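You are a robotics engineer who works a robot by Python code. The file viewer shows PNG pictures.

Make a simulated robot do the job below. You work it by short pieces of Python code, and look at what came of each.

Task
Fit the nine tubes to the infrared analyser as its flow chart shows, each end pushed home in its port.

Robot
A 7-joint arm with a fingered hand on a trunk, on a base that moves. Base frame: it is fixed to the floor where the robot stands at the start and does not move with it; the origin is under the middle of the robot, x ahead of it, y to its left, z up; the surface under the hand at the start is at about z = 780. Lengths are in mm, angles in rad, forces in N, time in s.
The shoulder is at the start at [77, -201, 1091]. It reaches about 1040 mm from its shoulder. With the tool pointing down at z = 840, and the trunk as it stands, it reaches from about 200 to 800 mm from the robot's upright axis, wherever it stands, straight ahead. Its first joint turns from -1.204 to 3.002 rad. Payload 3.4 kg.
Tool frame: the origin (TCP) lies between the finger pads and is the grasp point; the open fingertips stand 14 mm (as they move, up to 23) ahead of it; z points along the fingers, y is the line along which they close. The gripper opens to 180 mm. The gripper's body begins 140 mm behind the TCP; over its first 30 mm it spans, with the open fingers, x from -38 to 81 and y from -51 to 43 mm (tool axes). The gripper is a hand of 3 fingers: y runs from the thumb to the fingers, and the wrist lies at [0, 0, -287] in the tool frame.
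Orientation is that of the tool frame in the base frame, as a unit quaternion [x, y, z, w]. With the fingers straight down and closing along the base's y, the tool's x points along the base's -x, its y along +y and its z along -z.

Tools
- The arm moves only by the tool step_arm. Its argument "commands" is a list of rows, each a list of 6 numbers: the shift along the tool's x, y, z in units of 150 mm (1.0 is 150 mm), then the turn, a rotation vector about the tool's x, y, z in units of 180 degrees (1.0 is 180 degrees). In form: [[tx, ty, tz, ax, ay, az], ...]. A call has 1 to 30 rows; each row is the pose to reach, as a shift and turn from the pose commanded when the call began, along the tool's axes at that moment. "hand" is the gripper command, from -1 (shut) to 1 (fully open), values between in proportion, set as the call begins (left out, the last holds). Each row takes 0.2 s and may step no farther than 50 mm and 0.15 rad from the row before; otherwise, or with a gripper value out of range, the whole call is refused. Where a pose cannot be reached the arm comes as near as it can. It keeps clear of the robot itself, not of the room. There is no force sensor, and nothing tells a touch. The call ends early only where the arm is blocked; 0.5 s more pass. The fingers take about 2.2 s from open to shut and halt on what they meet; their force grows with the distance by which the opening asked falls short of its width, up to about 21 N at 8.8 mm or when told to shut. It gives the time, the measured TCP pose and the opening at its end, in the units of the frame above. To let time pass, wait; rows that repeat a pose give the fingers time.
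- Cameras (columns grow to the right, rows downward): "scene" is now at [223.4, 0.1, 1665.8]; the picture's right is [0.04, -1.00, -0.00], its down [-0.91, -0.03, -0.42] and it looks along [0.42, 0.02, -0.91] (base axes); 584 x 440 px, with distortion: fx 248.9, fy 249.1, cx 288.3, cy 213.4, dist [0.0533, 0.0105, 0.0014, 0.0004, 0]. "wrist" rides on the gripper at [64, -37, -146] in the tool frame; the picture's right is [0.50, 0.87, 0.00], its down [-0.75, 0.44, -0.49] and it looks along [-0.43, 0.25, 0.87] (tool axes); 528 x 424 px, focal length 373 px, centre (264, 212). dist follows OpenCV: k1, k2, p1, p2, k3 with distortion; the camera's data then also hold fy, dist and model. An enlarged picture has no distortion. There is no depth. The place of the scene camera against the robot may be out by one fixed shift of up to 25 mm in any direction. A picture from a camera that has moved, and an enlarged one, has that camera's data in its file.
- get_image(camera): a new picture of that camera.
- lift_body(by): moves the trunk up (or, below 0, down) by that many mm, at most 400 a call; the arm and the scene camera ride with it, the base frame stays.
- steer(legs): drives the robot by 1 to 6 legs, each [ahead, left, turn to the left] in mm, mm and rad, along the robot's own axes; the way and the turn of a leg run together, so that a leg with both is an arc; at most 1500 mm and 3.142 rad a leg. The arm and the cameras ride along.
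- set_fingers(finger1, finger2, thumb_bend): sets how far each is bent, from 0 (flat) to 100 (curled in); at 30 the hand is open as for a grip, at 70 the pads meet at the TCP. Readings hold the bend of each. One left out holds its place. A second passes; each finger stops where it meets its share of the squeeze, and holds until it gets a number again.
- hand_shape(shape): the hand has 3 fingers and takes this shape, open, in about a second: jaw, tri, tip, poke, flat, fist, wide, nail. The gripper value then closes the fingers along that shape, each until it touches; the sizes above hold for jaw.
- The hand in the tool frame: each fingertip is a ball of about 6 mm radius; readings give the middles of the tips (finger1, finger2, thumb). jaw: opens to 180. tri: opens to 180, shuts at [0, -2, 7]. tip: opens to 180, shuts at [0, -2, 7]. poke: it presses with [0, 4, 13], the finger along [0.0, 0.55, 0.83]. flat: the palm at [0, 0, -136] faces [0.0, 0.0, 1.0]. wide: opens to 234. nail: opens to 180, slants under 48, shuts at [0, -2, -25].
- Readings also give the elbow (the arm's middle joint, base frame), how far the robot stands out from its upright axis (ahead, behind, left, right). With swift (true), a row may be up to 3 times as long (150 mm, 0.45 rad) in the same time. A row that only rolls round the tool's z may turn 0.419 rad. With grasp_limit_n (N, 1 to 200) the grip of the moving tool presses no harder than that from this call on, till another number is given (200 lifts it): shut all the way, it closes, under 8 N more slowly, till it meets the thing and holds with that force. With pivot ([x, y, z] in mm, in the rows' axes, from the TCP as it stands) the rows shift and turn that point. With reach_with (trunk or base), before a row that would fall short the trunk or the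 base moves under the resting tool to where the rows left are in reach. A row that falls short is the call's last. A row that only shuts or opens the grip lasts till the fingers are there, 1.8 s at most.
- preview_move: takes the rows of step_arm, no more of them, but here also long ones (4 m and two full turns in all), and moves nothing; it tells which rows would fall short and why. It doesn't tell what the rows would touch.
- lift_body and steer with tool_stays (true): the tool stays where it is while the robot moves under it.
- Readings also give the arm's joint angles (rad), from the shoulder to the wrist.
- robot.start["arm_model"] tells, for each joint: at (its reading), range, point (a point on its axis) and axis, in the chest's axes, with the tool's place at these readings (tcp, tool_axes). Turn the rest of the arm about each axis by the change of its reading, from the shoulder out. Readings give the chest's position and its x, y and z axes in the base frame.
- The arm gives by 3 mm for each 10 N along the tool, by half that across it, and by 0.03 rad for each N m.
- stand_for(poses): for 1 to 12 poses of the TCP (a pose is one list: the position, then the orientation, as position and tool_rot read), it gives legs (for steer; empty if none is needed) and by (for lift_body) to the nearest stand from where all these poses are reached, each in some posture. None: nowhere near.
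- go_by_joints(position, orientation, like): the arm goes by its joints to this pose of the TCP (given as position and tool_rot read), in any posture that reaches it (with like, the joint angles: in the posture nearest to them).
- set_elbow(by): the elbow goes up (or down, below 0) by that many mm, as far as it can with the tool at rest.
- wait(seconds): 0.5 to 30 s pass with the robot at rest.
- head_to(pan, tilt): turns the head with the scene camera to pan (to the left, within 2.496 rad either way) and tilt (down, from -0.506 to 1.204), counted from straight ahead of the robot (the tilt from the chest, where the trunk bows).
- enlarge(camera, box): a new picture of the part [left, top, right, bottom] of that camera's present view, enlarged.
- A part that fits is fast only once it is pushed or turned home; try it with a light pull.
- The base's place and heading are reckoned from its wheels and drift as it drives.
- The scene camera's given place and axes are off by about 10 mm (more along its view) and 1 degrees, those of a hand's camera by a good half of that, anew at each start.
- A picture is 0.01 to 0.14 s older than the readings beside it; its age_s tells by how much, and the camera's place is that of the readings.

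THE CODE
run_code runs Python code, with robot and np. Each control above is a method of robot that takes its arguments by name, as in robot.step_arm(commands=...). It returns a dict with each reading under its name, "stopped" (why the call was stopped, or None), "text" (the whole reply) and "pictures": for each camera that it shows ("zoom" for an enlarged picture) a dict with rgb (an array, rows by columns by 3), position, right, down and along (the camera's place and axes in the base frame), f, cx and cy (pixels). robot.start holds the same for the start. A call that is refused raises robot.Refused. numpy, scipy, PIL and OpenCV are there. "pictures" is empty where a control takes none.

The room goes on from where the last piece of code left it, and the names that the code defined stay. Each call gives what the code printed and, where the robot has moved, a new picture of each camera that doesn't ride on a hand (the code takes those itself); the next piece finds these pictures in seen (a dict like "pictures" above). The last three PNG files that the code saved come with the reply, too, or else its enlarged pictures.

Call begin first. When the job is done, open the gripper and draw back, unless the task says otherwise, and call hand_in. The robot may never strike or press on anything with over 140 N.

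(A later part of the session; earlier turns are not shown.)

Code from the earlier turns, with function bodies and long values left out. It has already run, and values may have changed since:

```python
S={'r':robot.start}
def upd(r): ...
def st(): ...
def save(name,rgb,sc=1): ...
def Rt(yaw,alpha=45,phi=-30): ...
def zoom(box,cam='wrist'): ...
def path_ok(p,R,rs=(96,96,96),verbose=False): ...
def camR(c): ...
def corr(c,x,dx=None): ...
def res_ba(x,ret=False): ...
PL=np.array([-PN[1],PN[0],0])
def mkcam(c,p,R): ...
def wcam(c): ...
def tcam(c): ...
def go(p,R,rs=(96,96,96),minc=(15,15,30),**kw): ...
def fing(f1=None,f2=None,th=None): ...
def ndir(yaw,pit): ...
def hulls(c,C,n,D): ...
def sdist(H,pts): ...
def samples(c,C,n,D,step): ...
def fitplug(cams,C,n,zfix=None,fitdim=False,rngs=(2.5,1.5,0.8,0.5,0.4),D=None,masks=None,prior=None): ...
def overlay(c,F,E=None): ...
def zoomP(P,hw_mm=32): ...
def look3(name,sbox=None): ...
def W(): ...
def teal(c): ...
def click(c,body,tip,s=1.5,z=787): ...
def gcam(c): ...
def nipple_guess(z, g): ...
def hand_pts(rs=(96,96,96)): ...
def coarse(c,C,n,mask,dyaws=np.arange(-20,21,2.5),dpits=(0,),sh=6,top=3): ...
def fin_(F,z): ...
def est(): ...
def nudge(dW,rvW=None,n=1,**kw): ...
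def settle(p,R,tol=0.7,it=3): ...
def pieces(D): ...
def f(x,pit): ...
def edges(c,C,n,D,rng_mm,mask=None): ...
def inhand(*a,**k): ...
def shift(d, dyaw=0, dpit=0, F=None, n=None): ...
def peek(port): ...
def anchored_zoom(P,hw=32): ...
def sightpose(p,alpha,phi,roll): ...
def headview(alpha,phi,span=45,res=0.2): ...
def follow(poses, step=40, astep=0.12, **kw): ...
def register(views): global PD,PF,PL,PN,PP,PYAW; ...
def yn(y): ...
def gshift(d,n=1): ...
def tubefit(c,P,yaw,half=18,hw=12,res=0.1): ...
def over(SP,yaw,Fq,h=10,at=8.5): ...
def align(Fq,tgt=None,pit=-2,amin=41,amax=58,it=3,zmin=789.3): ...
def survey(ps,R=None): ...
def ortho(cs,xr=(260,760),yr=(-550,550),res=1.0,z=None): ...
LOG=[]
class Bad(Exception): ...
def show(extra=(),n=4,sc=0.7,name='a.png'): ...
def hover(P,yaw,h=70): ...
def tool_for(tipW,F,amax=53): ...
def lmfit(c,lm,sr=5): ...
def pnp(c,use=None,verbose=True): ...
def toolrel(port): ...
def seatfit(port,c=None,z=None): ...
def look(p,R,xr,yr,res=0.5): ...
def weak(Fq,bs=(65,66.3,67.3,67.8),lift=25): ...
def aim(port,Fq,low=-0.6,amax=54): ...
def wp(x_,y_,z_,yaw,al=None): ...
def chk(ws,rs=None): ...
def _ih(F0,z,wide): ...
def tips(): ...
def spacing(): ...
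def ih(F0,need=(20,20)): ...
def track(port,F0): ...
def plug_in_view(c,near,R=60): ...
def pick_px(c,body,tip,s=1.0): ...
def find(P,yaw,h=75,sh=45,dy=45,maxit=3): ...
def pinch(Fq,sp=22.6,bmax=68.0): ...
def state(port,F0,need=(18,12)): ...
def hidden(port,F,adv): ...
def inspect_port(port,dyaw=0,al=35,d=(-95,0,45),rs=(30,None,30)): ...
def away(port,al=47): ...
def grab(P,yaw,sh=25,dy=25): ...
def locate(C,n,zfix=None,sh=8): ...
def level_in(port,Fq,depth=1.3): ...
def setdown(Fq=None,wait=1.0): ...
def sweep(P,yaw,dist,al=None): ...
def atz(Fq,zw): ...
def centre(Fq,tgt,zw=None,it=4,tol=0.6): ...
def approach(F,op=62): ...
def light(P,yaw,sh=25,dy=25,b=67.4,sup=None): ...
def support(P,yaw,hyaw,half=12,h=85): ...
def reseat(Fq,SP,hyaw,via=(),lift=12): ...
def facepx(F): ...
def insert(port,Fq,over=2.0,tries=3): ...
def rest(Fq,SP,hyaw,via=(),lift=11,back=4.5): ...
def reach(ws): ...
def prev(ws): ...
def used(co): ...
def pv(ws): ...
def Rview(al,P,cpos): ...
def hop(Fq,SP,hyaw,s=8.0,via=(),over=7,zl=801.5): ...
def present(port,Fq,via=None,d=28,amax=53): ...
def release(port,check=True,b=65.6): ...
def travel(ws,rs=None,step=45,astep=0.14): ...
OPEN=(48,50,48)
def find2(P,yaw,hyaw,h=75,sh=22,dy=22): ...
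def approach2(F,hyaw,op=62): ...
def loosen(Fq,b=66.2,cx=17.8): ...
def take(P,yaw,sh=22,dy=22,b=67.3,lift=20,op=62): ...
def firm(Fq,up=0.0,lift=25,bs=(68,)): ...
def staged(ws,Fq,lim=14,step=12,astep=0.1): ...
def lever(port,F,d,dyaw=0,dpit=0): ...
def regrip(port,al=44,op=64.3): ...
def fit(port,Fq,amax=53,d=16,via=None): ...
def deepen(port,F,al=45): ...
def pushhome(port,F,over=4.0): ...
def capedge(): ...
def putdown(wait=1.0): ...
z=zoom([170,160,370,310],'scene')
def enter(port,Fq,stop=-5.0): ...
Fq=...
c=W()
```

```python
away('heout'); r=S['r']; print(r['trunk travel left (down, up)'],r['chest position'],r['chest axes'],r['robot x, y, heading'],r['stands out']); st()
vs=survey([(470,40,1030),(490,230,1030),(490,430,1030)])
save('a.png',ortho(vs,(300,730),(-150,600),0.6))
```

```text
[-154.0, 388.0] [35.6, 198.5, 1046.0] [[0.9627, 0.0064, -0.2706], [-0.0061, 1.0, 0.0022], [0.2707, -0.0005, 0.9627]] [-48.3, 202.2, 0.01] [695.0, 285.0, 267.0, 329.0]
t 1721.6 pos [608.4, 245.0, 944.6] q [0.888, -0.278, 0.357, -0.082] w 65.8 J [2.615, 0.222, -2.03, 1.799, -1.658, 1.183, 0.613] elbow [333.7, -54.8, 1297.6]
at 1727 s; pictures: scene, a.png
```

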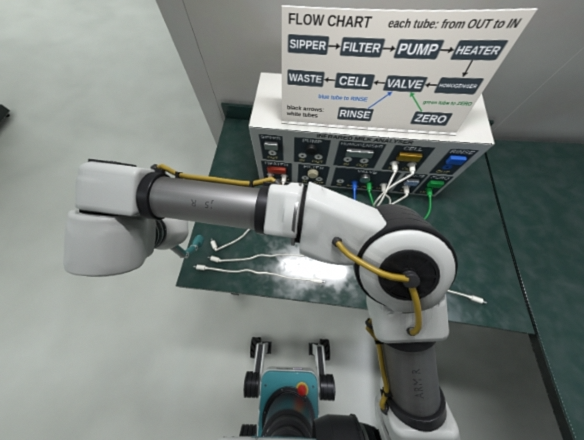

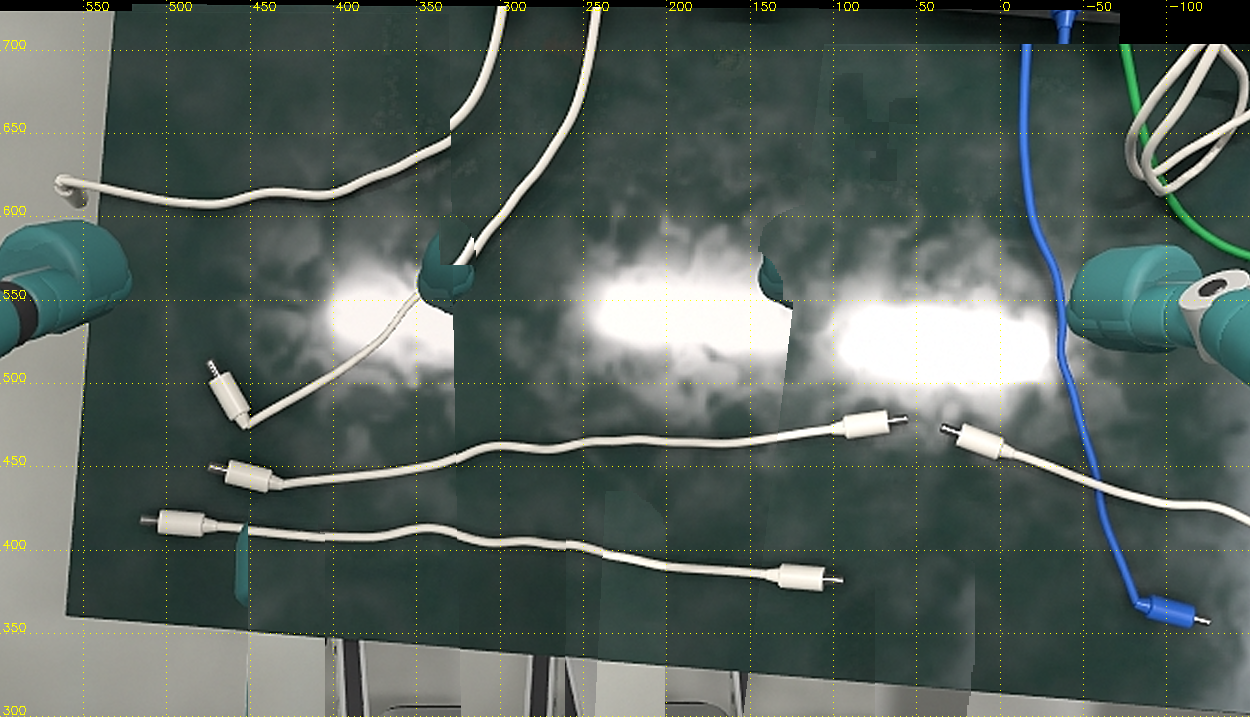

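```python
go([500,250,1000],Rt(-20,55),OPEN); upd(robot.lift_body(by=75)); print(S['r']['chest position'],S['r']['position']); LOG.clear()
try:
    travel([wp(500,130,930,-60),hover([477,81],-83,85)],OPEN)
    Fq=take([477,81],-83,lift=8,op=63)
    Fq=staged([wp(545,45,800,-68),wp(600,85,802,-45),wp(635,135,812,-18)],Fq,lim=11)
    Fq=fit('fin',Fq)
except Bad as e: print('BAD',e); Fq=S['Fq']
z=zoom([170,160,370,310],'scene'); c=W(); show([c['rgb'],z['rgb']],n=4,sc=0.8)
```

```text
[-0.3, 197.7, 1123.5] [500.1, 248.9, 1072.0]
chk [163.46  44.78 213.48  -0.     0.24]
every row is in reach
fingertips at the last pose, as now bent (base frame): [[437.0, 77.0, 882.0], [471.0, 136.0, 832.0], [518.0, 86.0, 883.0]]
plug [475.44  79.9  785.09] yaw -81.9 pit -0.1 [[123, 26]]
ih C [16.6   0.05 -6.05] yaw -0.1 pit -0.1 [[36, 40]] tips mid [13.33 -0.45  2.25] sp 38.7
ih C [17.67 -0.69 -3.92] yaw -0.1 pit -0.2 [[43, 37]] tips mid [13.33 -0.45  2.25] sp 38.7
ih C [17.68 -0.7  -3.8 ] yaw -0.1 pit -0.1 [[43, 40]] tips mid [13.33 -0.45  2.25] sp 38.7
ih C [17.13  0.45 -3.56] yaw -0.1 pit -0.0 [[41, 40]] tips mid [13.33 -0.45  2.25] sp 38.7
  centred [17.22  0.46 -3.82]
  tcp [473.18  96.56 789.19]
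ih C [16.5  -0.36 -4.13] yaw -1.4 pit 0.0 [[39, 40]] tips mid [10.31 -0.33 -1.26] sp 23.9
ih C [16.55 -0.35 -4.22] yaw -2.0 pit 1.4 [[38, 40]] tips mid [ 9.72 -0.27 -1.67] sp 23.8
ih C [16.68 -0.33 -4.53] yaw -2.1 pit 1.9 [[38, 32]] tips mid [10.2   0.13 -1.01] sp 23.0
ih C [16.7  -0.33 -4.45] yaw -2.3 pit 2.4 [[39, 28]] tips mid [10.2   0.13 -1.01] sp 23.0
ih C [16.8  -0.35 -4.5 ] yaw -2.8 pit 3.6 [[39, 44]] tips mid [10.2   0.13 -1.01] sp 23.0
[ 59.51  35.65 189.53   0.     0.65]
ih C [16.66 -0.39 -4.  ] yaw -3.8 pit 6.6 [[41, 41]] tips mid [10.2   0.13 -1.01] sp 23.0
   tip rel [-16.27  -0.81   2.25] ang [-0.92  3.02] marks 5 [-0.92 -0.13  0.29]
ih C [16.66 -0.4  -3.93] yaw -3.9 pit 7.2 [[41, 43]] tips mid [10.2   0.13 -1.01] sp 23.0
   tip rel [-11.91  -0.03  -0.  ] ang [0.04 0.51] marks 4 [-0.22  0.12 -0.34]
ih C [16.61 -0.4  -3.86] yaw -3.9 pit 7.2 [[41, 46]] tips mid [10.2   0.13 -1.01] sp 23.0
   tip rel [-4.76 -0.83 -0.08] ang [0.01 0.54] marks 3 [-0.23  0.36  0.84]
ih C [16.58 -0.39 -3.81] yaw -3.9 pit 6.9 [[41, 46]] tips mid [10.2   0.13 -1.01] sp 23.0
   tip rel [-2.78 -0.61 -0.6 ] ang [0.03 0.31] marks 3 [-0.16  0.41  0.5 ]
ih C [16.57 -0.39 -3.75] yaw -3.8 pit 6.9 [[41, 43]] tips mid [10.2   0.13 -1.01] sp 23.0
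   tip rel [-2.9   0.51 -0.13] ang [0.16 0.24] marks 3 [ 0.03 -0.2  -0.39]
face [-12.19   0.85   0.66] ang [0.   1.19] tool [-41.36   0.11   6.33] C [16.72 -0.39 -4.04] [[41, 42]] 4
face [-11.15   0.11   0.45] ang [-0.04  1.01] tool [-40.31  -0.63   6.13] C [16.7  -0.39 -4.03] [[41, 35]] 4
face [-10.14   0.24  -0.23] ang [-0.04  0.69] tool [-39.25  -0.47   5.38] C [16.64 -0.41 -3.87] [[41, 30]] 3
face [-9.25  0.3   0.15] ang [-0.48  0.2 ] tool [-38.33  -0.25   6.07] C [16.62 -0.46 -4.07] [[41, 25]] 3
face [-7.14 -0.07  0.44] ang [-0.02  1.04] tool [-36.24  -0.8    5.98] C [16.61 -0.4  -3.92] [[41, 17]] 3
face [-5.97 -0.12  0.16] ang [-0.07  1.82] tool [-35.03  -0.88   5.5 ] C [16.58 -0.38 -3.87] [[40, 12]] 3
face [-3.57 -0.35  0.22] ang [0.5  0.78] tool [-32.57  -1.32   5.91] C [16.53 -0.26 -4.01] [[40, 7]] 2
face [-3.59 -0.31  0.24] ang [0.72 0.75] tool [-32.62  -1.34   5.92] C [16.56 -0.25 -3.98] [[40, 7]] 2
face [-3.59 -0.31  0.22] ang [0.76 0.69] tool [-32.62  -1.35   5.94] C [16.58 -0.25 -4.02] [[40, 7]] 2
face [-2.48 -0.26 -0.05] ang [0.36 1.04] tool [-31.48  -1.17   5.46] C [16.52 -0.28 -3.87] [[41, 3]] 2
at 1761 s; pictures: scene, a.png
```

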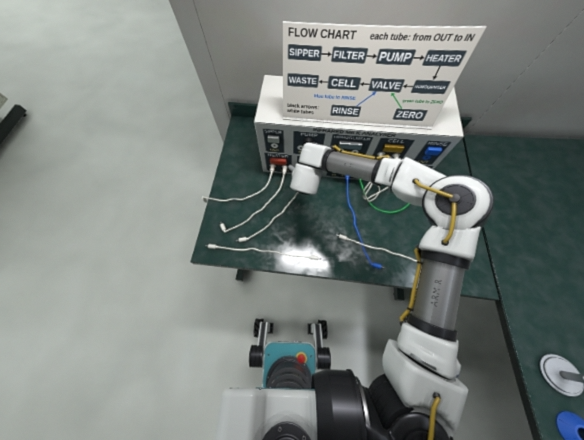

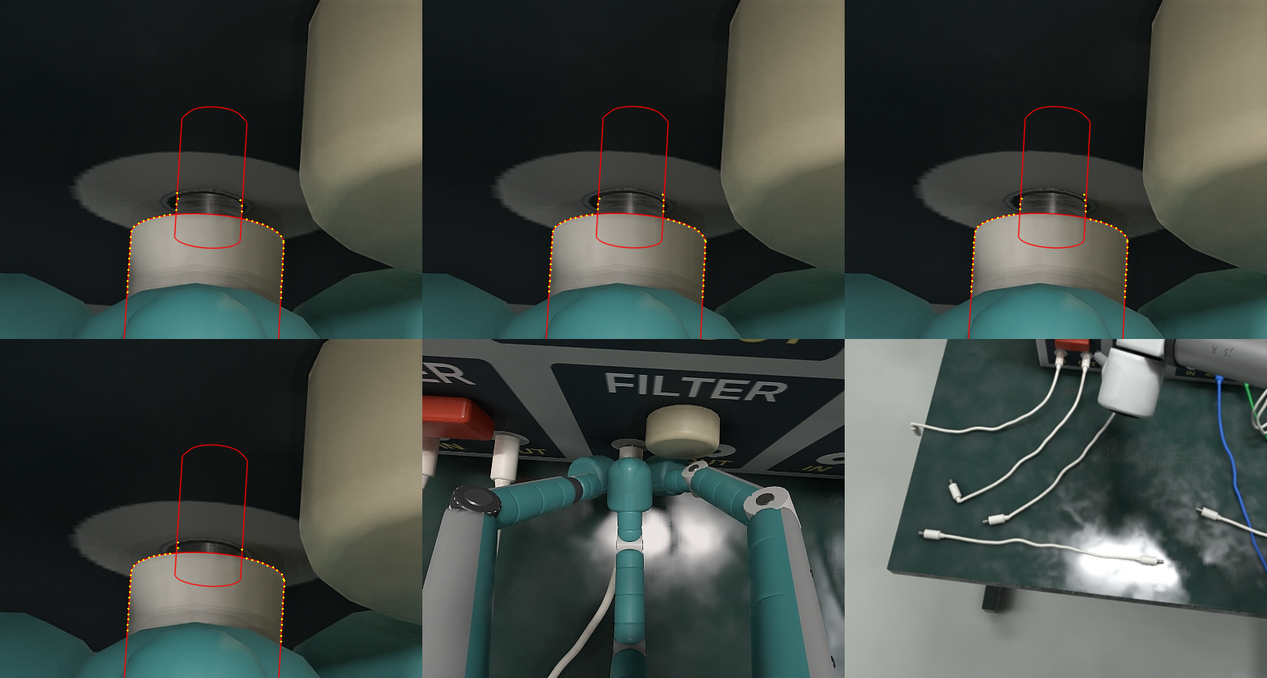

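```python
def finish(port,Fq):
    F=deepen(port,Fq); F=pushhome(port,F); F=release(port)
    ok=F['face'][0]>-0.65 and abs(np.degrees(F['n']@PL))<0.55 and abs(np.degrees(F['n'][2]))<0.55
    print(port,'LATCHED' if ok else 'NOT SURE'); return ok
try:
    finish('fin',Fq); away('fin')
except Bad as e: print('BAD',e)
c=W(); show([c['rgb']],n=2,sc=0.8)
```

```text
face [-0.39  0.23 -0.47] ang [-1.83  2.06] tool [-32.25  -0.04   2.96] C [18.7   0.66 -4.47] [[46, 0]] 2
face [ 0.17  0.17 -1.04] ang [-1.97  2.78] tool [-29.54   0.03  -0.11] C [16.63  0.59 -2.1 ] [[42, 0]] 1
face [-0.62  0.1  -0.59] ang [1.04 3.25] tool [-29.52   0.9    0.95] C [15.79 -1.05 -2.8 ] [[38, 0]] 2
[  8.1  -12.03  -1.6    9.6    8.82  -1.3 ]
fin seat: face [-0.31  0.04 -0.04] ang [-0.04 -0.13] [[139, 0]] marks 6
fin LATCHED
at 1778 s; pictures: scene, a.png
```

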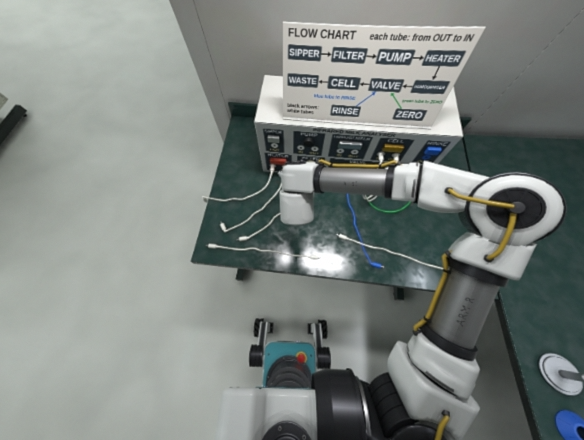

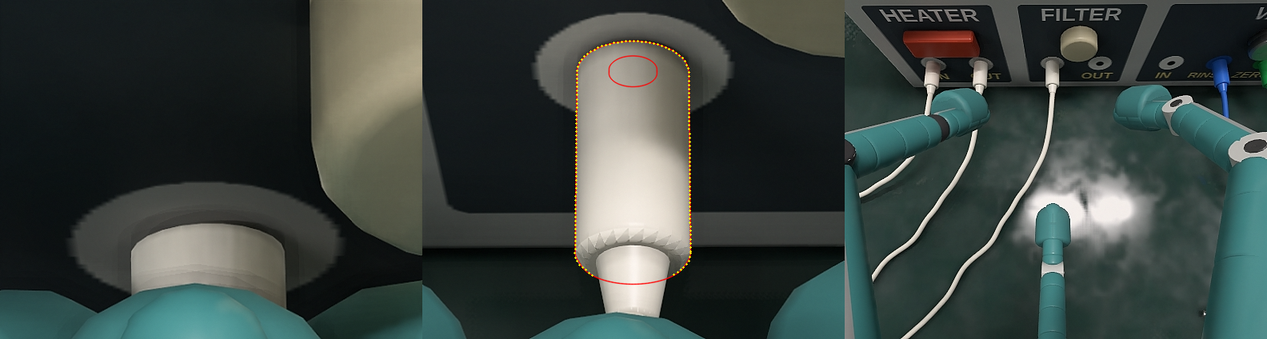

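```python
LOG.clear()
try:
    travel([wp(470,130,940,-55),hover([384,117],-92,85)],OPEN)
    Fq=take([384,117],-92,lift=8)
    Fq=staged([wp(382,40,798,-92),wp(385,-30,802,-90),wp(440,-28,815,-78),wp(530,-5,815,-60),wp(595,35,815,-38),wp(635,90,818,-15)],Fq,lim=11)
    Fq=fit('fout',Fq)
except Bad as e: print('BAD',e); Fq=S['Fq']
z=zoom([190,160,390,310],'scene'); c=W(); show([c['rgb'],z['rgb']],n=1,sc=0.9)
```

```text
chk [121.34  44.78 232.08  -0.     0.24]
every row is in reach
fingertips at the last pose, as now bent (base frame): [[344.0, 119.0, 883.0], [386.0, 170.0, 835.0], [425.0, 116.0, 883.0]]
plug [384.39 119.04 784.69] yaw -94.8 pit -0.3 [[125, 35]]
ih C [18.42  1.17 -4.78] yaw 0.1 pit -0.5 [[44, 29]] tips mid [14.7  -0.75  2.56] sp 42.6
ih C [17.79 -0.07 -4.49] yaw 0.1 pit -0.4 [[41, 33]] tips mid [14.7  -0.75  2.56] sp 42.6
  centred [17.88 -0.07 -4.71]
  tcp [385.95 136.14 789.99]
ih C [16.76 -0.37 -4.73] yaw -1.2 pit -0.4 [[37, 31]] tips mid [ 9.34 -0.06 -0.93] sp 21.4
ih C [17.61  0.08 -5.33] yaw 0.2 pit 0.9 [[39, 31]] tips mid [10.49  0.19 -1.77] sp 21.5
ih C [17.6   0.09 -5.36] yaw 0.2 pit 1.2 [[39, 35]] tips mid [10.49  0.19 -1.77] sp 21.5
ih C [17.62  0.1  -5.31] yaw 0.2 pit 2.0 [[39, 43]] tips mid [10.49  0.19 -1.77] sp 21.5
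ih C [17.67  0.08 -5.11] yaw 0.4 pit 3.2 [[39, 34]] tips mid [10.49  0.19 -1.77] sp 21.5
ih C [17.81  0.1  -5.47] yaw 0.3 pit 3.6 [[39, 42]] tips mid [10.49  0.19 -1.77] sp 21.5
ih C [17.74  0.06 -5.29] yaw -0.0 pit 4.1 [[39, 40]] tips mid [10.49  0.19 -1.77] sp 21.5
ih C [17.81  0.03 -5.29] yaw -0.4 pit 5.0 [[41, 45]] tips mid [10.49  0.19 -1.77] sp 21.5
[ 60.81  39.51 185.4    0.     0.65]
ih C [17.96  0.04 -5.19] yaw -0.9 pit 7.7 [[41, 48]] tips mid [10.49  0.19 -1.77] sp 21.5
   tip rel [-14.48   2.01   0.2 ] ang [-0.59  2.87] marks 5 [ 0.51  0.47 -0.19]
ih C [18.11  0.05 -5.39] yaw -1.0 pit 8.5 [[42, 45]] tips mid [10.49  0.19 -1.77] sp 21.5
   tip rel [-11.97  -0.2    0.66] ang [-0.07  1.42] marks 4 [ 0.42  0.37 -0.08]
ih C [17.89  0.01 -4.95] yaw -1.0 pit 8.4 [[41, 48]] tips mid [10.49  0.19 -1.77] sp 21.5
   tip rel [-4.87 -1.12  0.34] ang [-0.18  1.27] marks 3 [ 0.26  0.75 -0.36]
ih C [17.78  0.02 -4.71] yaw -1.0 pit 8.3 [[41, 45]] tips mid [10.49  0.19 -1.77] sp 21.5
   tip rel [-3.19  0.15  1.24] ang [-0.18  1.11] marks 3 [-0.59 -0.17  0.42]
ih C [17.84  0.03 -4.8 ] yaw -1.0 pit 8.5 [[42, 45]] tips mid [10.49  0.19 -1.77] sp 21.5
   tip rel [-3.19 -0.07  0.7 ] ang [-0.18  1.38] marks 3 [-0.55 -0.22  0.21]
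ih C [17.79  0.02 -4.74] yaw -1.0 pit 8.3 [[41, 46]] tips mid [10.49  0.19 -1.77] sp 21.5
   tip rel [-3.12 -0.06  0.29] ang [-0.17  1.15] marks 3 [ 0.   -0.22  0.41]
face [-11.86   0.58  -0.47] ang [-0.1   1.27] tool [-42.03   0.33   6.28] C [17.86  0.01 -4.88] [[41, 46]] 4
face [-10.85  -0.18  -0.73] ang [-0.12  1.28] tool [-40.96  -0.43   5.82] C [17.78  0.02 -4.69] [[41, 36]] 4
face [-11.04   0.1   -0.98] ang [-0.16  1.46] tool [-41.2   -0.14   5.68] C [17.85  0.02 -4.83] [[41, 34]] 4
face [-9.08 -0.26 -0.11] ang [0.48 1.57] tool [-39.19  -0.74   6.38] C [17.79  0.09 -4.67] [[41, 25]] 3
face [-7.9  -0.24 -0.03] ang [0.39 0.88] tool [-38.03  -0.65   6.85] C [17.82  0.06 -4.92] [[41, 22]] 3
face [-5.6  -0.01 -0.14] ang [-0.17  1.58] tool [-35.74  -0.25   6.46] C [17.82  0.02 -4.8 ] [[41, 13]] 3
face [-4.7   0.12  0.22] ang [-0.34  0.85] tool [-34.79  -0.06   7.16] C [17.8  -0.01 -4.98] [[41, 11]] 3
face [-1.88  0.26  0.24] ang [-0.88  0.24] tool [-31.93   0.3    7.46] C [17.78 -0.11 -5.12] [[41, 0]] 4
at 1815 s; pictures: scene, a.png
```

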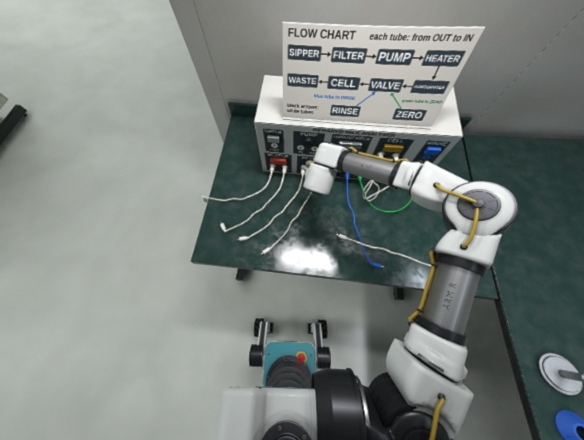

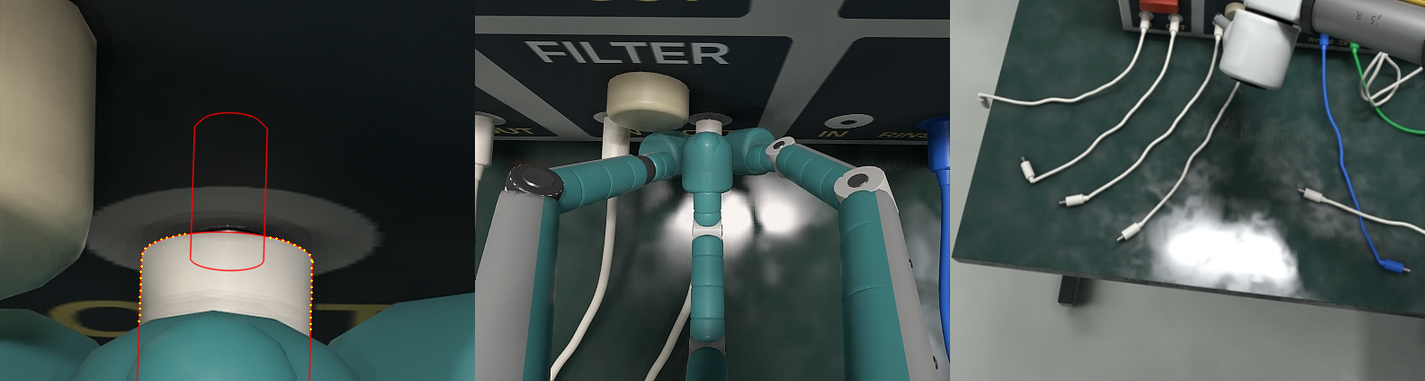

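```python
try:
    ok=finish('fout',Fq); away('fout')
    if ok:
        travel([wp(520,40,930,35),hover([466,13],70,85)],OPEN)
        Fq=take([466,13],70,lift=6)
        Fq=staged([wp(440,70,797,95),wp(400,150,797,112),wp(388,200,795,112)],Fq,lim=15); putdown()
except Bad as e: print('BAD',e)
z=zoom([230,160,450,325],'scene'); c=W(); show([c['rgb'],z['rgb']],n=1,sc=0.9)
```

```text
face [-0.31  0.25 -0.43] ang [-2.32  1.8 ] tool [-31.65  -0.92   3.64] C [18.15  1.73 -5.08] [[39, 0]] 2
face [-0.28  0.23 -0.49] ang [-2.29  2.07] tool [-30.84   1.09   1.3 ] C [17.44 -0.29 -2.83] [[43, 0]] 2
face [-0.31  0.22 -0.43] ang [-2.35  2.21] tool [-29.65   0.47   0.14] C [16.27  0.31 -1.6 ] [[38, 0]] 2
face [-1.81  0.42 -0.42] ang [-1.72  2.31] tool [-30.58   1.2    0.51] C [15.68 -0.35 -1.96] [[37, 0]] 3
[  7.98 -10.98  -2.95   8.16   9.66  -0.74]
fout seat: face [-0.32  0.07 -0.08] ang [-0.05 -0.16] [[139, 0]] marks 4
fout LATCHED
chk [104.38  44.78 231.99  -0.     0.33]
every row is in reach
fingertips at the last pose, as now bent (base frame): [[505.0, -2.0, 881.0], [450.0, -35.0, 833.0], [429.0, 26.0, 879.0]]
plug [465.58  12.41 784.42] yaw 69.5 pit 0.2 [[122, 39]]
ih C [18.07 -0.57 -5.87] yaw -0.1 pit -0.2 [[38, 41]] tips mid [14.22 -0.15  1.98] sp 42.3
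ih C [16.95 -0.36 -4.69] yaw -0.1 pit -0.2 [[37, 41]] tips mid [14.22 -0.15  1.98] sp 42.3
  centred [16.69 -0.37 -4.  ]
  tcp [460.19  -3.56 789.31]
ih C [16.59  0.   -4.96] yaw 0.8 pit -0.0 [[35, 40]] tips mid [ 9.8  -0.32 -0.02] sp 22.9
ih C [16.67 -0.07 -5.27] yaw 0.7 pit 0.4 [[35, 41]] tips mid [10.12  0.07 -0.47] sp 23.7
ih C [16.73 -0.13 -5.65] yaw -0.4 pit 0.3 [[34, 32]] tips mid [10.12  0.07 -0.47] sp 23.7
ih C [16.66 -0.17 -5.47] yaw -0.8 pit 0.2 [[34, 23]] tips mid [10.12  0.07 -0.47] sp 23.7
ih C [16.73 -0.16 -5.66] yaw -0.7 pit 0.5 [[35, 39]] tips mid [10.12  0.07 -0.47] sp 23.7
at 1862 s; pictures: scene, a.png
```

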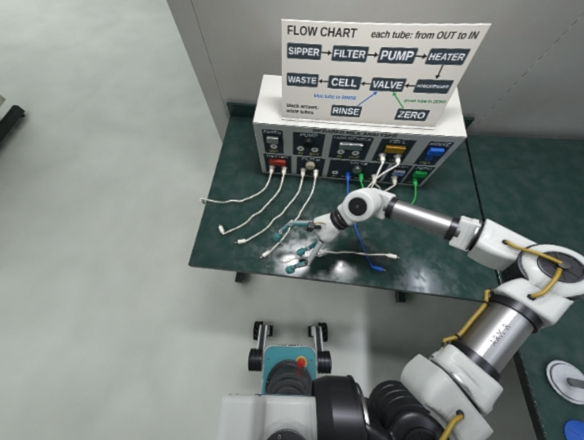

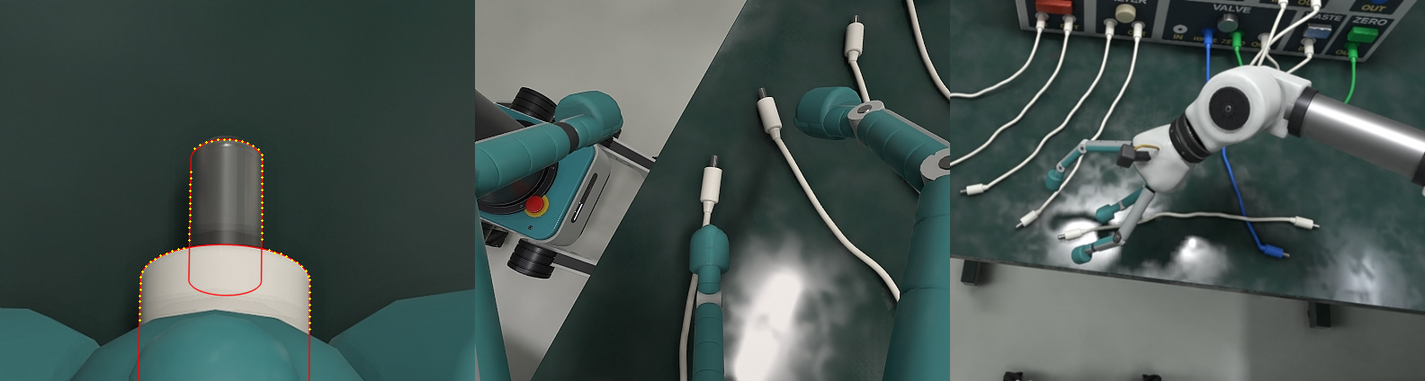

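```python
LOG.clear()
try:
    travel([wp(450,100,950,60),wp(460,-30,960,-20,50),wp(430,-130,930,-75),hover([412,-155],-92,110)],OPEN)
    Fq=take([412,-155],-92,sh=35,lift=8)
    Fq=staged([wp(475,-122,805,-72),wp(540,-72,808,-48),wp(598,-10,814,-25),wp(632,28,818,-10)],Fq,lim=11)
    Fq=fit('vin',Fq)
except Bad as e: print('BAD',e); Fq=S['Fq']
z=zoom([230,160,450,325],'scene'); c=W(); show([c['rgb'],z['rgb']],n=1,sc=0.9)
```

```text
chk [203.36  69.78 217.32  -0.     0.07]
would fall short: row 3, 4 (row 3: joint 6, 7 at its end (1 is at the shoulder); short by 53.0 mm and 2.583 rad; another posture of the arm reaches the last pose; with reach_with the robot looks for a place from which the rows are in reach)
fingertips at the last pose, as now bent (base frame): [[364.0, -157.0, 909.0], [414.0, -105.0, 859.0], [460.0, -160.0, 909.0]]
BAD reach
at 1862 s; pictures: scene, a.png
```

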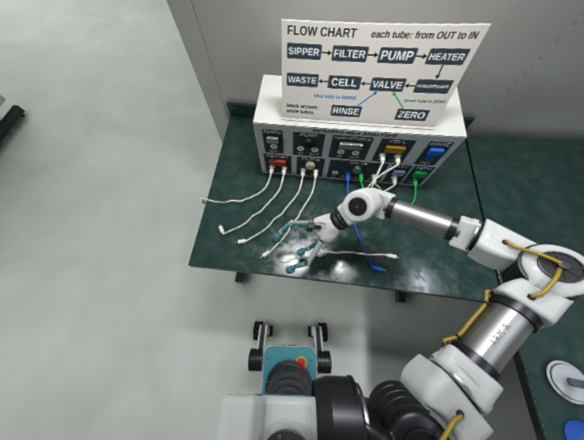

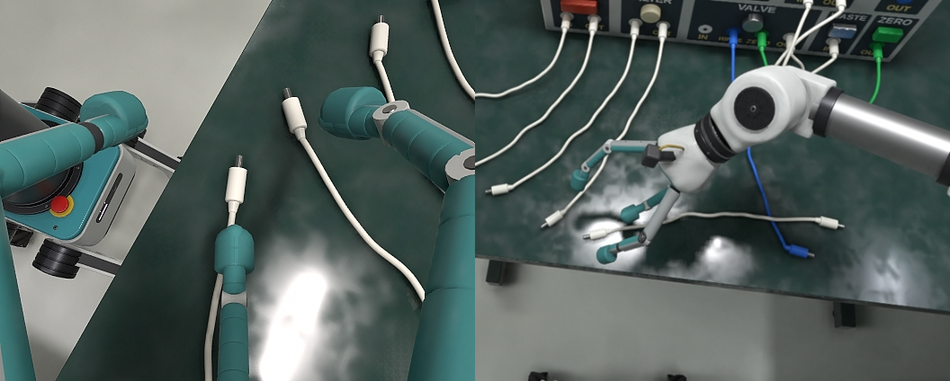

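```python
LOG.clear()
try:
    travel([wp(450,100,950,60),wp(480,-30,960,-10,50)],OPEN); travel([wp(440,-130,930,-70),hover([412,-155],-92,110)],OPEN)
    Fq=take([412,-155],-92,sh=35,lift=8)
    Fq=staged([wp(475,-122,805,-72),wp(540,-72,808,-48),wp(598,-10,814,-25),wp(632,28,818,-10)],Fq,lim=11)
    Fq=fit('vin',Fq)
except Bad as e: print('BAD',e); Fq=S['Fq']
z=zoom([230,160,450,325],'scene'); c=W(); show([c['rgb'],z['rgb']],n=1,sc=0.9)
```

```text
chk [191.44  71.57 217.32  -0.     0.13]
every row is in reach
fingertips at the last pose, as now bent (base frame): [[497.0, -81.0, 972.0], [450.0, -24.0, 925.0], [514.0, 13.0, 972.0]]
chk [189.44  69.78 228.94  -0.     0.12]
every row is in reach
fingertips at the last pose, as now bent (base frame): [[363.0, -157.0, 911.0], [411.0, -101.0, 856.0], [459.0, -160.0, 910.0]]
plug [ 410.   -151.79  784.94] yaw -102.1 pit -0.4 [[125, 27]]
ih C [19.42 -0.03 -6.38] yaw -0.3 pit 2.9 [[42, 44]] tips mid [13.85  0.02  3.28] sp 41.5
ih C [18.11  0.92 -5.21] yaw -0.3 pit 0.8 [[39, 42]] tips mid [13.85  0.02  3.28] sp 41.5
  centred [17.82  0.9  -4.44]
  tcp [ 412.41 -135.73  789.8 ]
ih C [18.38  0.37 -7.69] yaw 4.5 pit 0.9 [[37, 42]] tips mid [ 9.62 -0.46 -0.8 ] sp 23.3
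ih C [17.31  0.22 -5.59] yaw 3.6 pit 0.7 [[33, 42]] tips mid [ 9.62 -0.46 -0.8 ] sp 23.3
ih C [17.21  0.18 -5.24] yaw 2.8 pit 0.7 [[39, 35]] tips mid [ 9.62 -0.46 -0.8 ] sp 23.3
ih C [17.23  0.2  -5.1 ] yaw 2.9 pit 1.2 [[39, 26]] tips mid [ 9.62 -0.46 -0.8 ] sp 23.3
ih C [17.29  0.15 -5.2 ] yaw 2.7 pit 1.9 [[39, 42]] tips mid [ 9.62 -0.46 -0.8 ] sp 23.3
ih C [16.35 -0.39 -5.77] yaw -1.4 pit -3.3 [[33, 20]] tips mid [ 8.98  0.32 -1.06] sp 21.8
[ 59.84  40.01 182.61   0.     0.48]
ih C [15.69  0.14 -6.63] yaw -10.9 pit -2.8 [[26, 38]] tips mid [ 7.79  0.95 -0.94] sp 22.4
   tip rel [-15.79  -3.88  -1.45] ang [-9.51  0.64] marks 2 [-0.44 -0.44 -0.49]
ih C [ 21.45   4.21 -11.93] yaw -22.6 pit 27.7 [[15, 27]] tips mid [ 7.79  0.95 -0.94] sp 22.4
BAD poor fit
at 1889 s; pictures: scene, a.png
```

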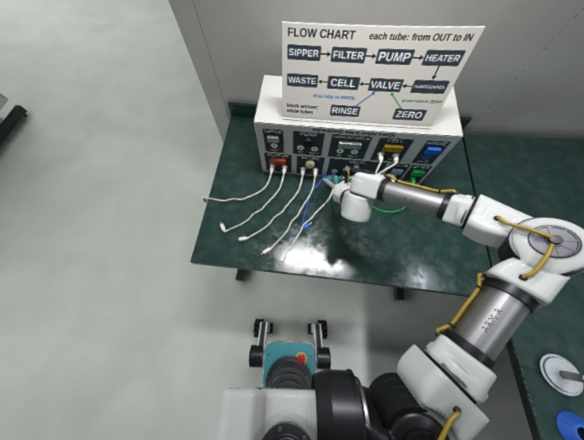

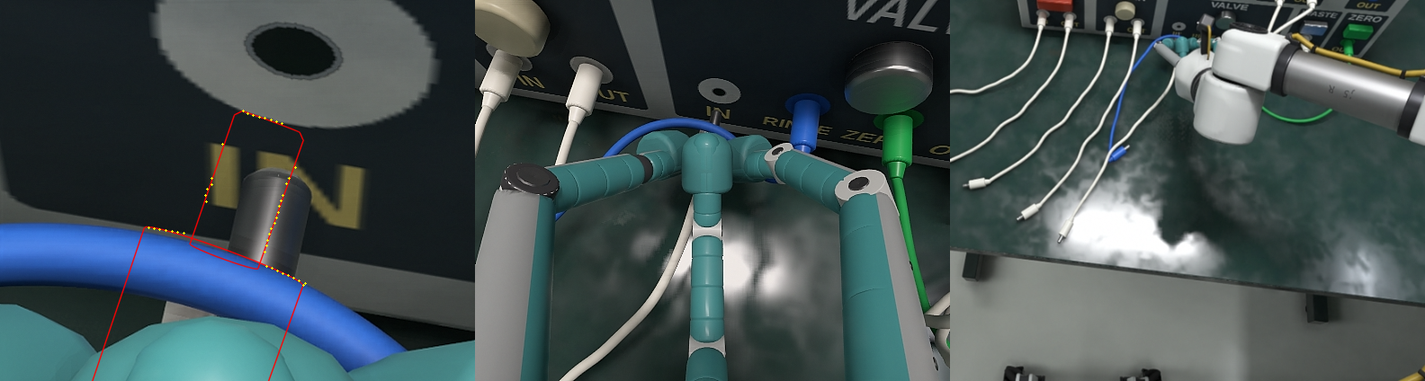

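```python
shift([-25,0,-6],n=6); z0=zoom([164,70,364,230]); shift([-35,0,-14],n=7); upd(robot.wait(seconds=1))
z=zoom([270,160,400,258],'scene'); c=W(); show([z0['rgb'],c['rgb'],z['rgb']],n=0,sc=1); print(est()[0])
```

```text
[614.82  41.99 813.95]
at 1894 s; pictures: scene, a.png
```

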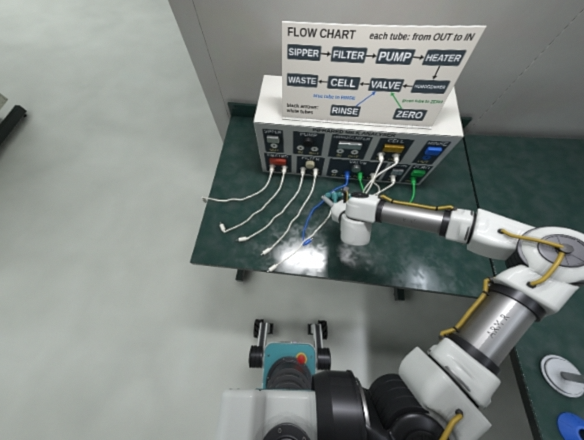

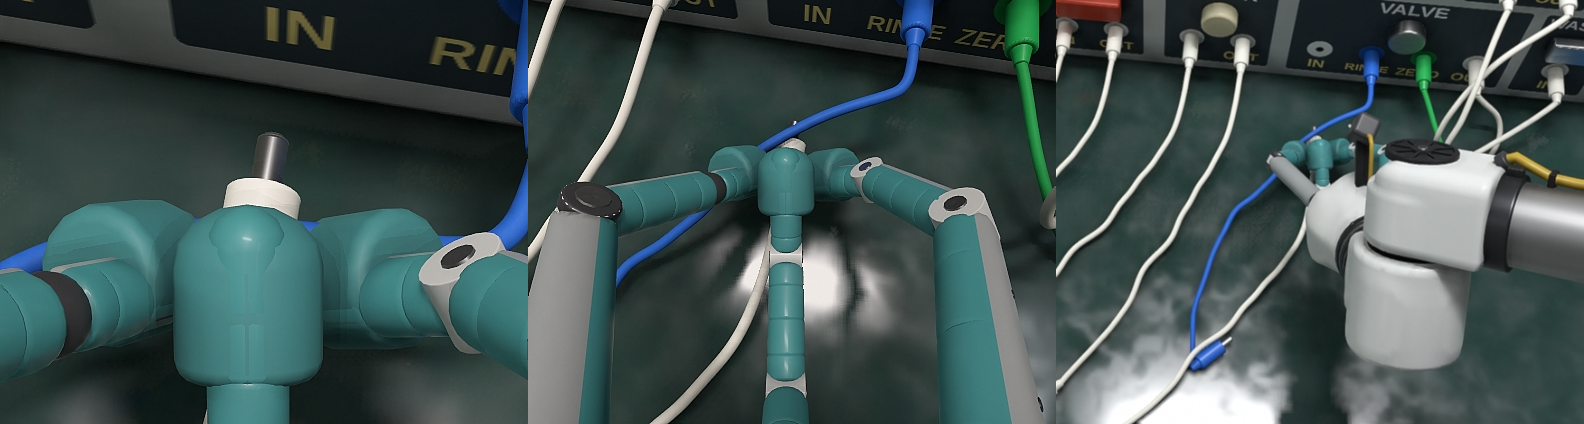

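```python
try:
    shift([-20,0,-3],n=4); z0=zoom([164,40,364,200]); shift([0,0,28],n=5); Fq=ih(dict(C=np.array([15.7,0.1,-6.3]),n=ndir(np.radians(-11),0)),need=(15,8))
except Bad as e: print('BAD',e)
c=W(); show([z0['rgb'],c['rgb']],n=1,sc=1); print(est()[0])
```

```text
ih C [15.9   0.13 -7.08] yaw -7.4 pit -3.8 [[30, 11]] tips mid [ 8.16  1.07 -1.07] sp 22.1
[593.79  43.63 838.51]
at 1898 s; pictures: scene, a.png
```

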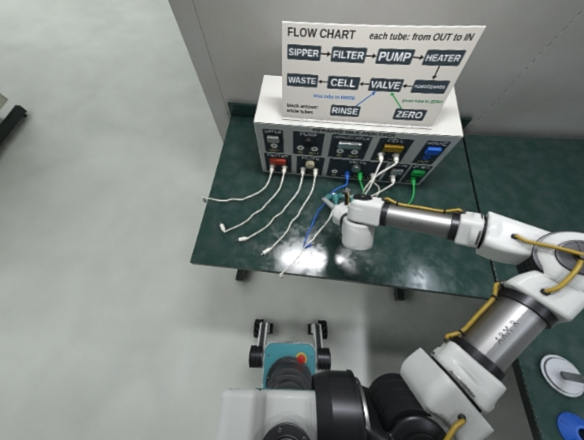

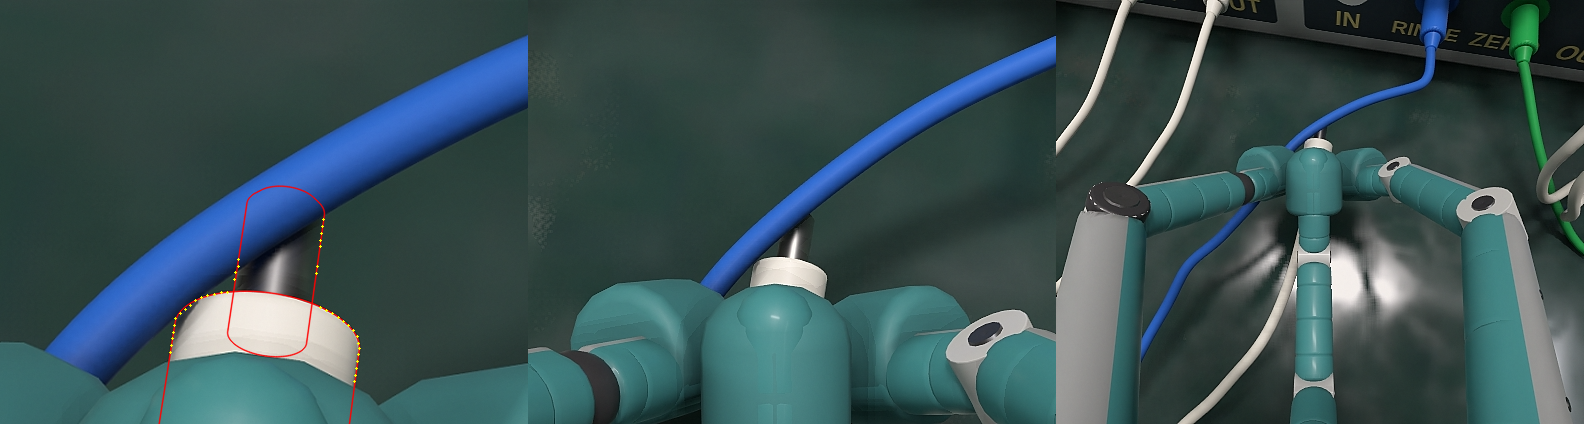

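```python
shift([0,-5,-40],n=8); shift([-8,-40,0],n=8); upd(robot.wait(seconds=1)); z0=zoom([164,40,364,200]); c=W(); z=zoom([250,160,410,280],'scene')
show([z0['rgb'],c['rgb'],z['rgb']],n=0,sc=1); print(est()[0])
```

```text
[582.6   -0.15 797.9 ]
at 1904 s; pictures: scene, a.png
```

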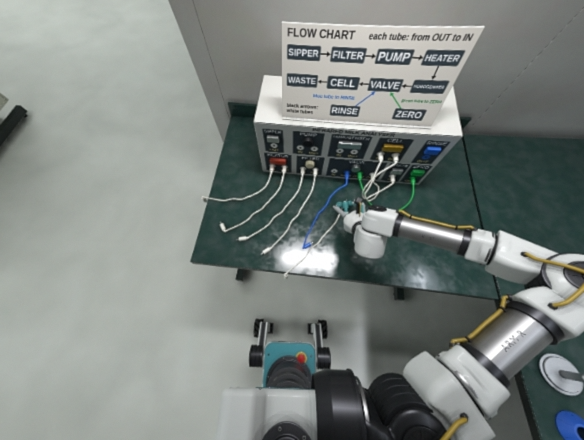

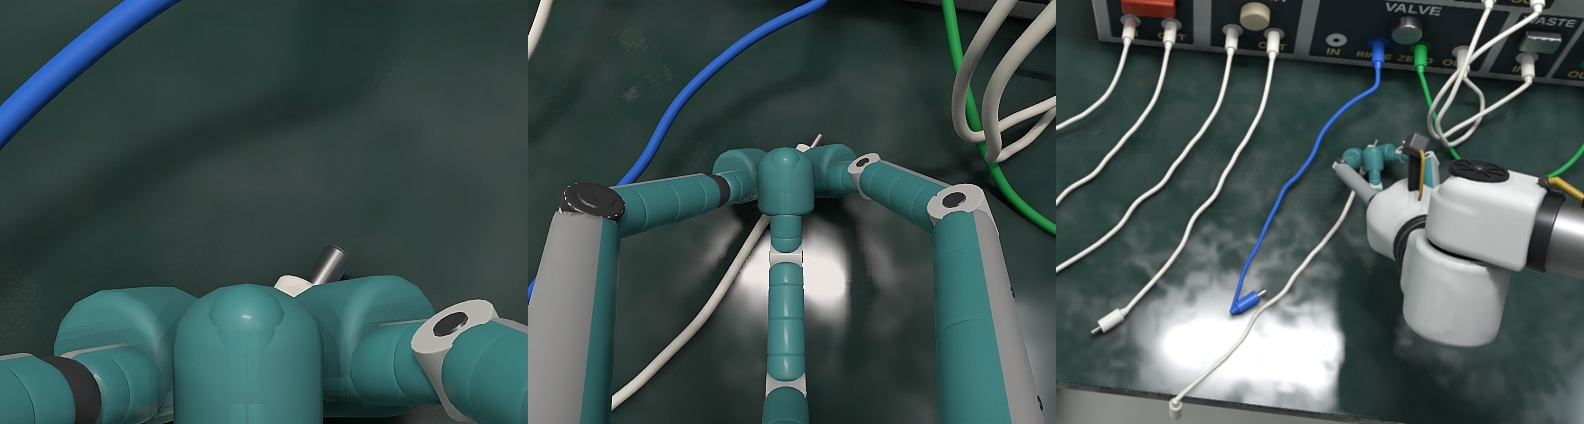

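```python
LOG.clear(); nudge([-5,0,35],n=4); fing(54,None,54); nudge([-10,0,30],n=2); fing(50,52,50)
try:
    Fq=take([598,-8],-33,sh=20,dy=25,lift=5,op=63)
except (Bad,AssertionError,RuntimeError) as e: print('BAD',e)
c=W(); z=zoom([250,160,410,280],'scene'); show([c['rgb'],z['rgb']],n=1,sc=1); print(est()[0])
```

```text
plug [599.26  -4.1  784.45] yaw -25.8 pit 0.7 [[120, 30]]
ih C [17.46  0.01 -5.84] yaw 0.1 pit 0.3 [[40, 30]] tips mid [13.16  0.63  1.74] sp 38.9
ih C [17.22  0.5  -4.79] yaw 0.1 pit 0.3 [[41, 30]] tips mid [13.16  0.63  1.74] sp 38.9
ih C [17.66  0.1  -5.27] yaw 0.1 pit 0.5 [[42, 30]] tips mid [13.16  0.63  1.74] sp 38.9
  centred [17.41  0.08 -4.61]
  tcp [583.5    3.46 789.97]
ih C [17.05  0.29 -5.07] yaw 0.2 pit 0.2 [[40, 30]] tips mid [ 9.64  0.23 -1.68] sp 22.7
ih C [16.92  0.3  -5.07] yaw -1.4 pit 0.9 [[40, 20]] tips mid [ 9.4   0.68 -0.53] sp 22.9
[584.31   3.66 795.25]
at 1920 s; pictures: scene, a.png
```

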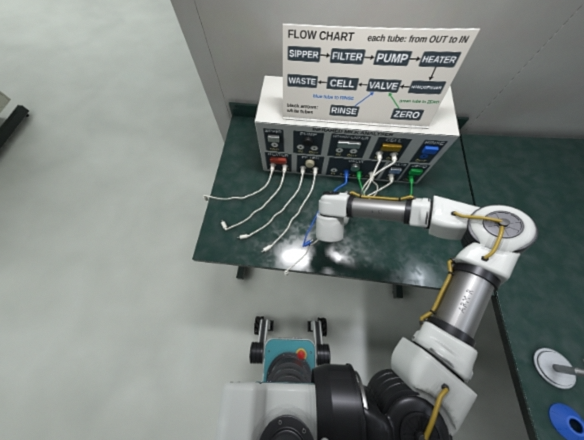

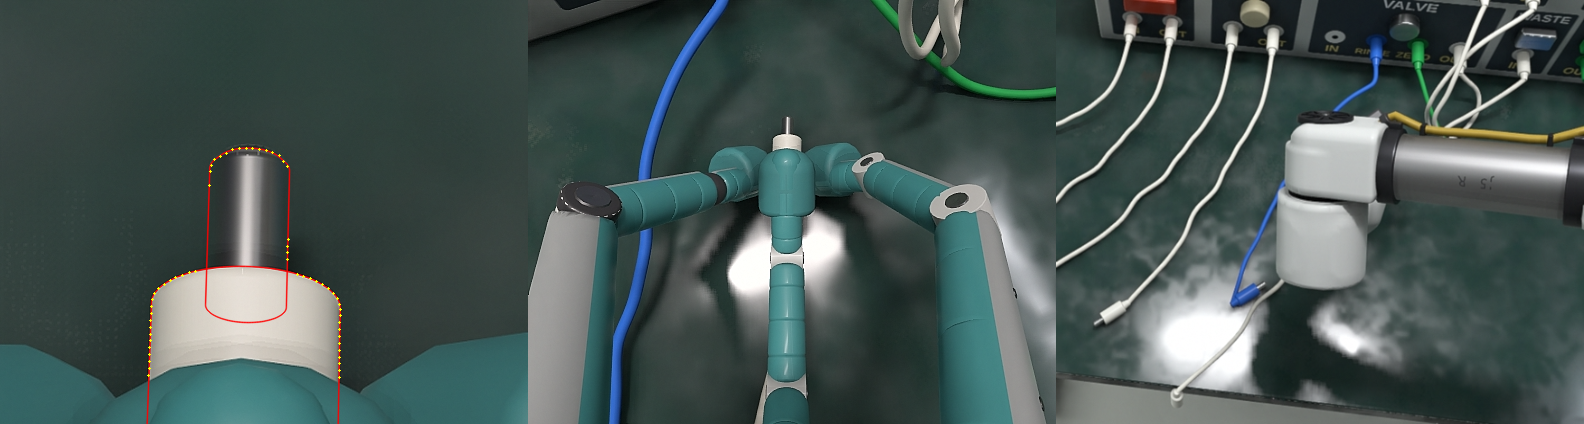

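```python
try:
    Fq=staged([wp(592,0,820,-22),wp(605,10,841,-15),wp(635,30,842,-8)],Fq,lim=13)
    c=W(); LOG.append(c['rgb'])
    Fq=present('vin',Fq,amax=53,d=16)
except Bad as e: print('BAD',e); Fq=S['Fq']
z=zoom([250,160,410,280],'scene'); c=W(); show([c['rgb'],z['rgb']],n=1,sc=0.9)
```

```text
ih C [17.02  0.23 -5.09] yaw -2.4 pit 2.9 [[40, 43]] tips mid [ 9.4   0.68 -0.53] sp 22.9
ih C [17.07  0.23 -5.21] yaw -2.2 pit 2.9 [[40, 38]] tips mid [ 9.4   0.68 -0.53] sp 22.9
ih C [17.07  0.19 -4.95] yaw -2.8 pit 5.9 [[42, 27]] tips mid [ 9.4   0.68 -0.53] sp 22.9
[ 59.5   46.92 181.1    0.     0.62]
ih C [17.02  0.16 -4.62] yaw -3.0 pit 8.3 [[41, 44]] tips mid [ 9.68  1.21 -0.55] sp 21.8
   tip rel [-14.37   3.38   0.53] ang [0.37 2.34] marks 3 [ 1.11 -0.02  0.12]
at 1926 s; pictures: scene, a.png
```

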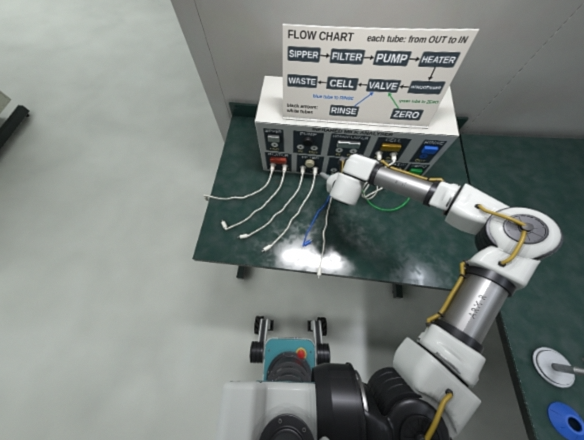

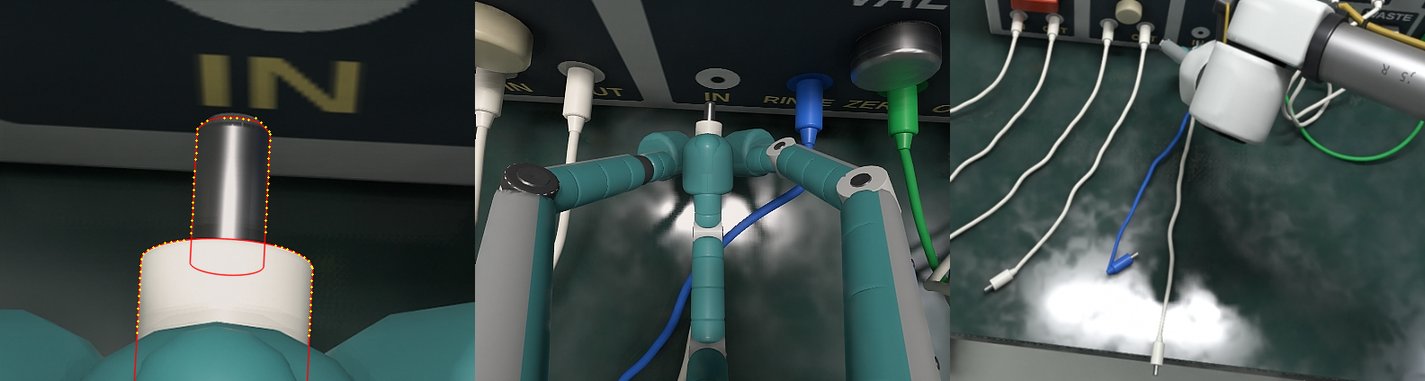

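```python
try:
    Fq=aim('vin',Fq,low=0.0,amax=54); Fq=enter('vin',Fq,-3.0); ok=finish('vin',Fq); seatfit('vr')
except Bad as e: print('BAD',e); Fq=S['Fq']
z=zoom([250,160,410,280],'scene'); c=W(); show([c['rgb'],z['rgb']],n=4,sc=0.8)
```

```text
ih C [16.97  0.16 -4.48] yaw -2.9 pit 8.3 [[42, 46]] tips mid [ 9.68  1.21 -0.55] sp 21.8
   tip rel [-12.31   0.01   0.17] ang [-0.15  1.33] marks 2 [0.29 0.56 0.63]
ih C [16.88  0.15 -4.38] yaw -2.9 pit 7.8 [[42, 41]] tips mid [ 9.68  1.21 -0.55] sp 21.8
   tip rel [-4.54 -1.13  0.43] ang [-0.12  0.86] marks 2 [-0.75  0.36 -0.2 ]
ih C [16.86  0.16 -4.37] yaw -2.7 pit 7.3 [[42, 44]] tips mid [ 9.68  1.21 -0.55] sp 21.8
   tip rel [-3.23 -0.04 -0.3 ] ang [0.12 0.43] marks 2 [ 0.41 -0.51  0.51]
face [-12.67  -0.7   -0.77] ang [0.07 0.46] tool [-41.93  -1.7    5.56] C [16.89  0.15 -4.45] [[42, 44]] 2
face [-11.69  -0.51  -0.65] ang [0.05 0.55] tool [-40.97  -1.52   5.77] C [16.93  0.16 -4.54] [[42, 45]] 2
face [-9.91 -0.16  0.02] ang [0.31 0.33] tool [-39.24  -1.29   6.75] C [17.01  0.21 -4.81] [[42, 28]] 2
face [-8.75 -0.07  0.16] ang [0.01 0.5 ] tool [-38.07  -1.11   6.72] C [16.99  0.2  -4.66] [[42, 22]] 1
face [-6.76  0.05 -0.45] ang [-0.08  0.96] tool [-36.13  -0.95   6.14] C [17.04  0.18 -4.8 ] [[42, 18]] 1
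face [-6.22 -0.01 -0.56] ang [-0.01  0.37] tool [-35.48  -0.98   6.07] C [16.93  0.15 -4.72] [[42, 15]] 1
pnp: nothing
face [-4.98  0.5   0.2 ] ang [-0.41  0.45] tool [-34.16  -0.31   6.46] C [16.81  0.1  -4.37] [[42, 9]] 0
pnp: nothing
face [-3.17  0.34 -0.19] ang [-0.88 -0.36] tool [-32.33  -0.28   6.54] C [16.81  0.02 -4.65] [[42, 1]] 0
pnp: nothing
face [-0.45 -0.3  -0.27] ang [-1.56  2.1 ] tool [-31.32  -0.86   2.74] C [17.71  0.95 -4.08] [[44, 0]] 0
pnp: nothing
face [-0.99 -0.03 -1.29] ang [-1.49  2.6 ] tool [-31.22  -0.57   1.13] C [17.09  0.9  -3.6 ] [[42, 0]] 0
pnp: nothing
face [-0.34  0.33 -0.45] ang [-1.52  2.98] tool [-29.65   1.13  -0.65] C [16.26 -0.42 -1.02] [[45, 0]] 0
pnp: nothing
face [-0.77 -0.1  -0.11] ang [-1.38  2.9 ] tool [-30.1    0.82   0.41] C [16.25 -0.59 -1.72] [[43, 0]] 0
pnp: nothing
face [-0.47 -0.46 -0.16] ang [-0.16  3.01] tool [-29.47   0.69   0.91] C [15.9  -1.12 -2.31] [[40, 0]] 0
[ 10.06 -11.1   -2.24   9.41  10.04  -2.44]
vin seat: face [-0.39 -0.06  0.14] ang [-0.09  0.34] [[139, 0]] marks 1
vin LATCHED
vr seat: face [-0.47 -0.14  0.14] ang [0.06 0.16] [[128, 0]] marks 1
at 1946 s; pictures: scene, a.png
```

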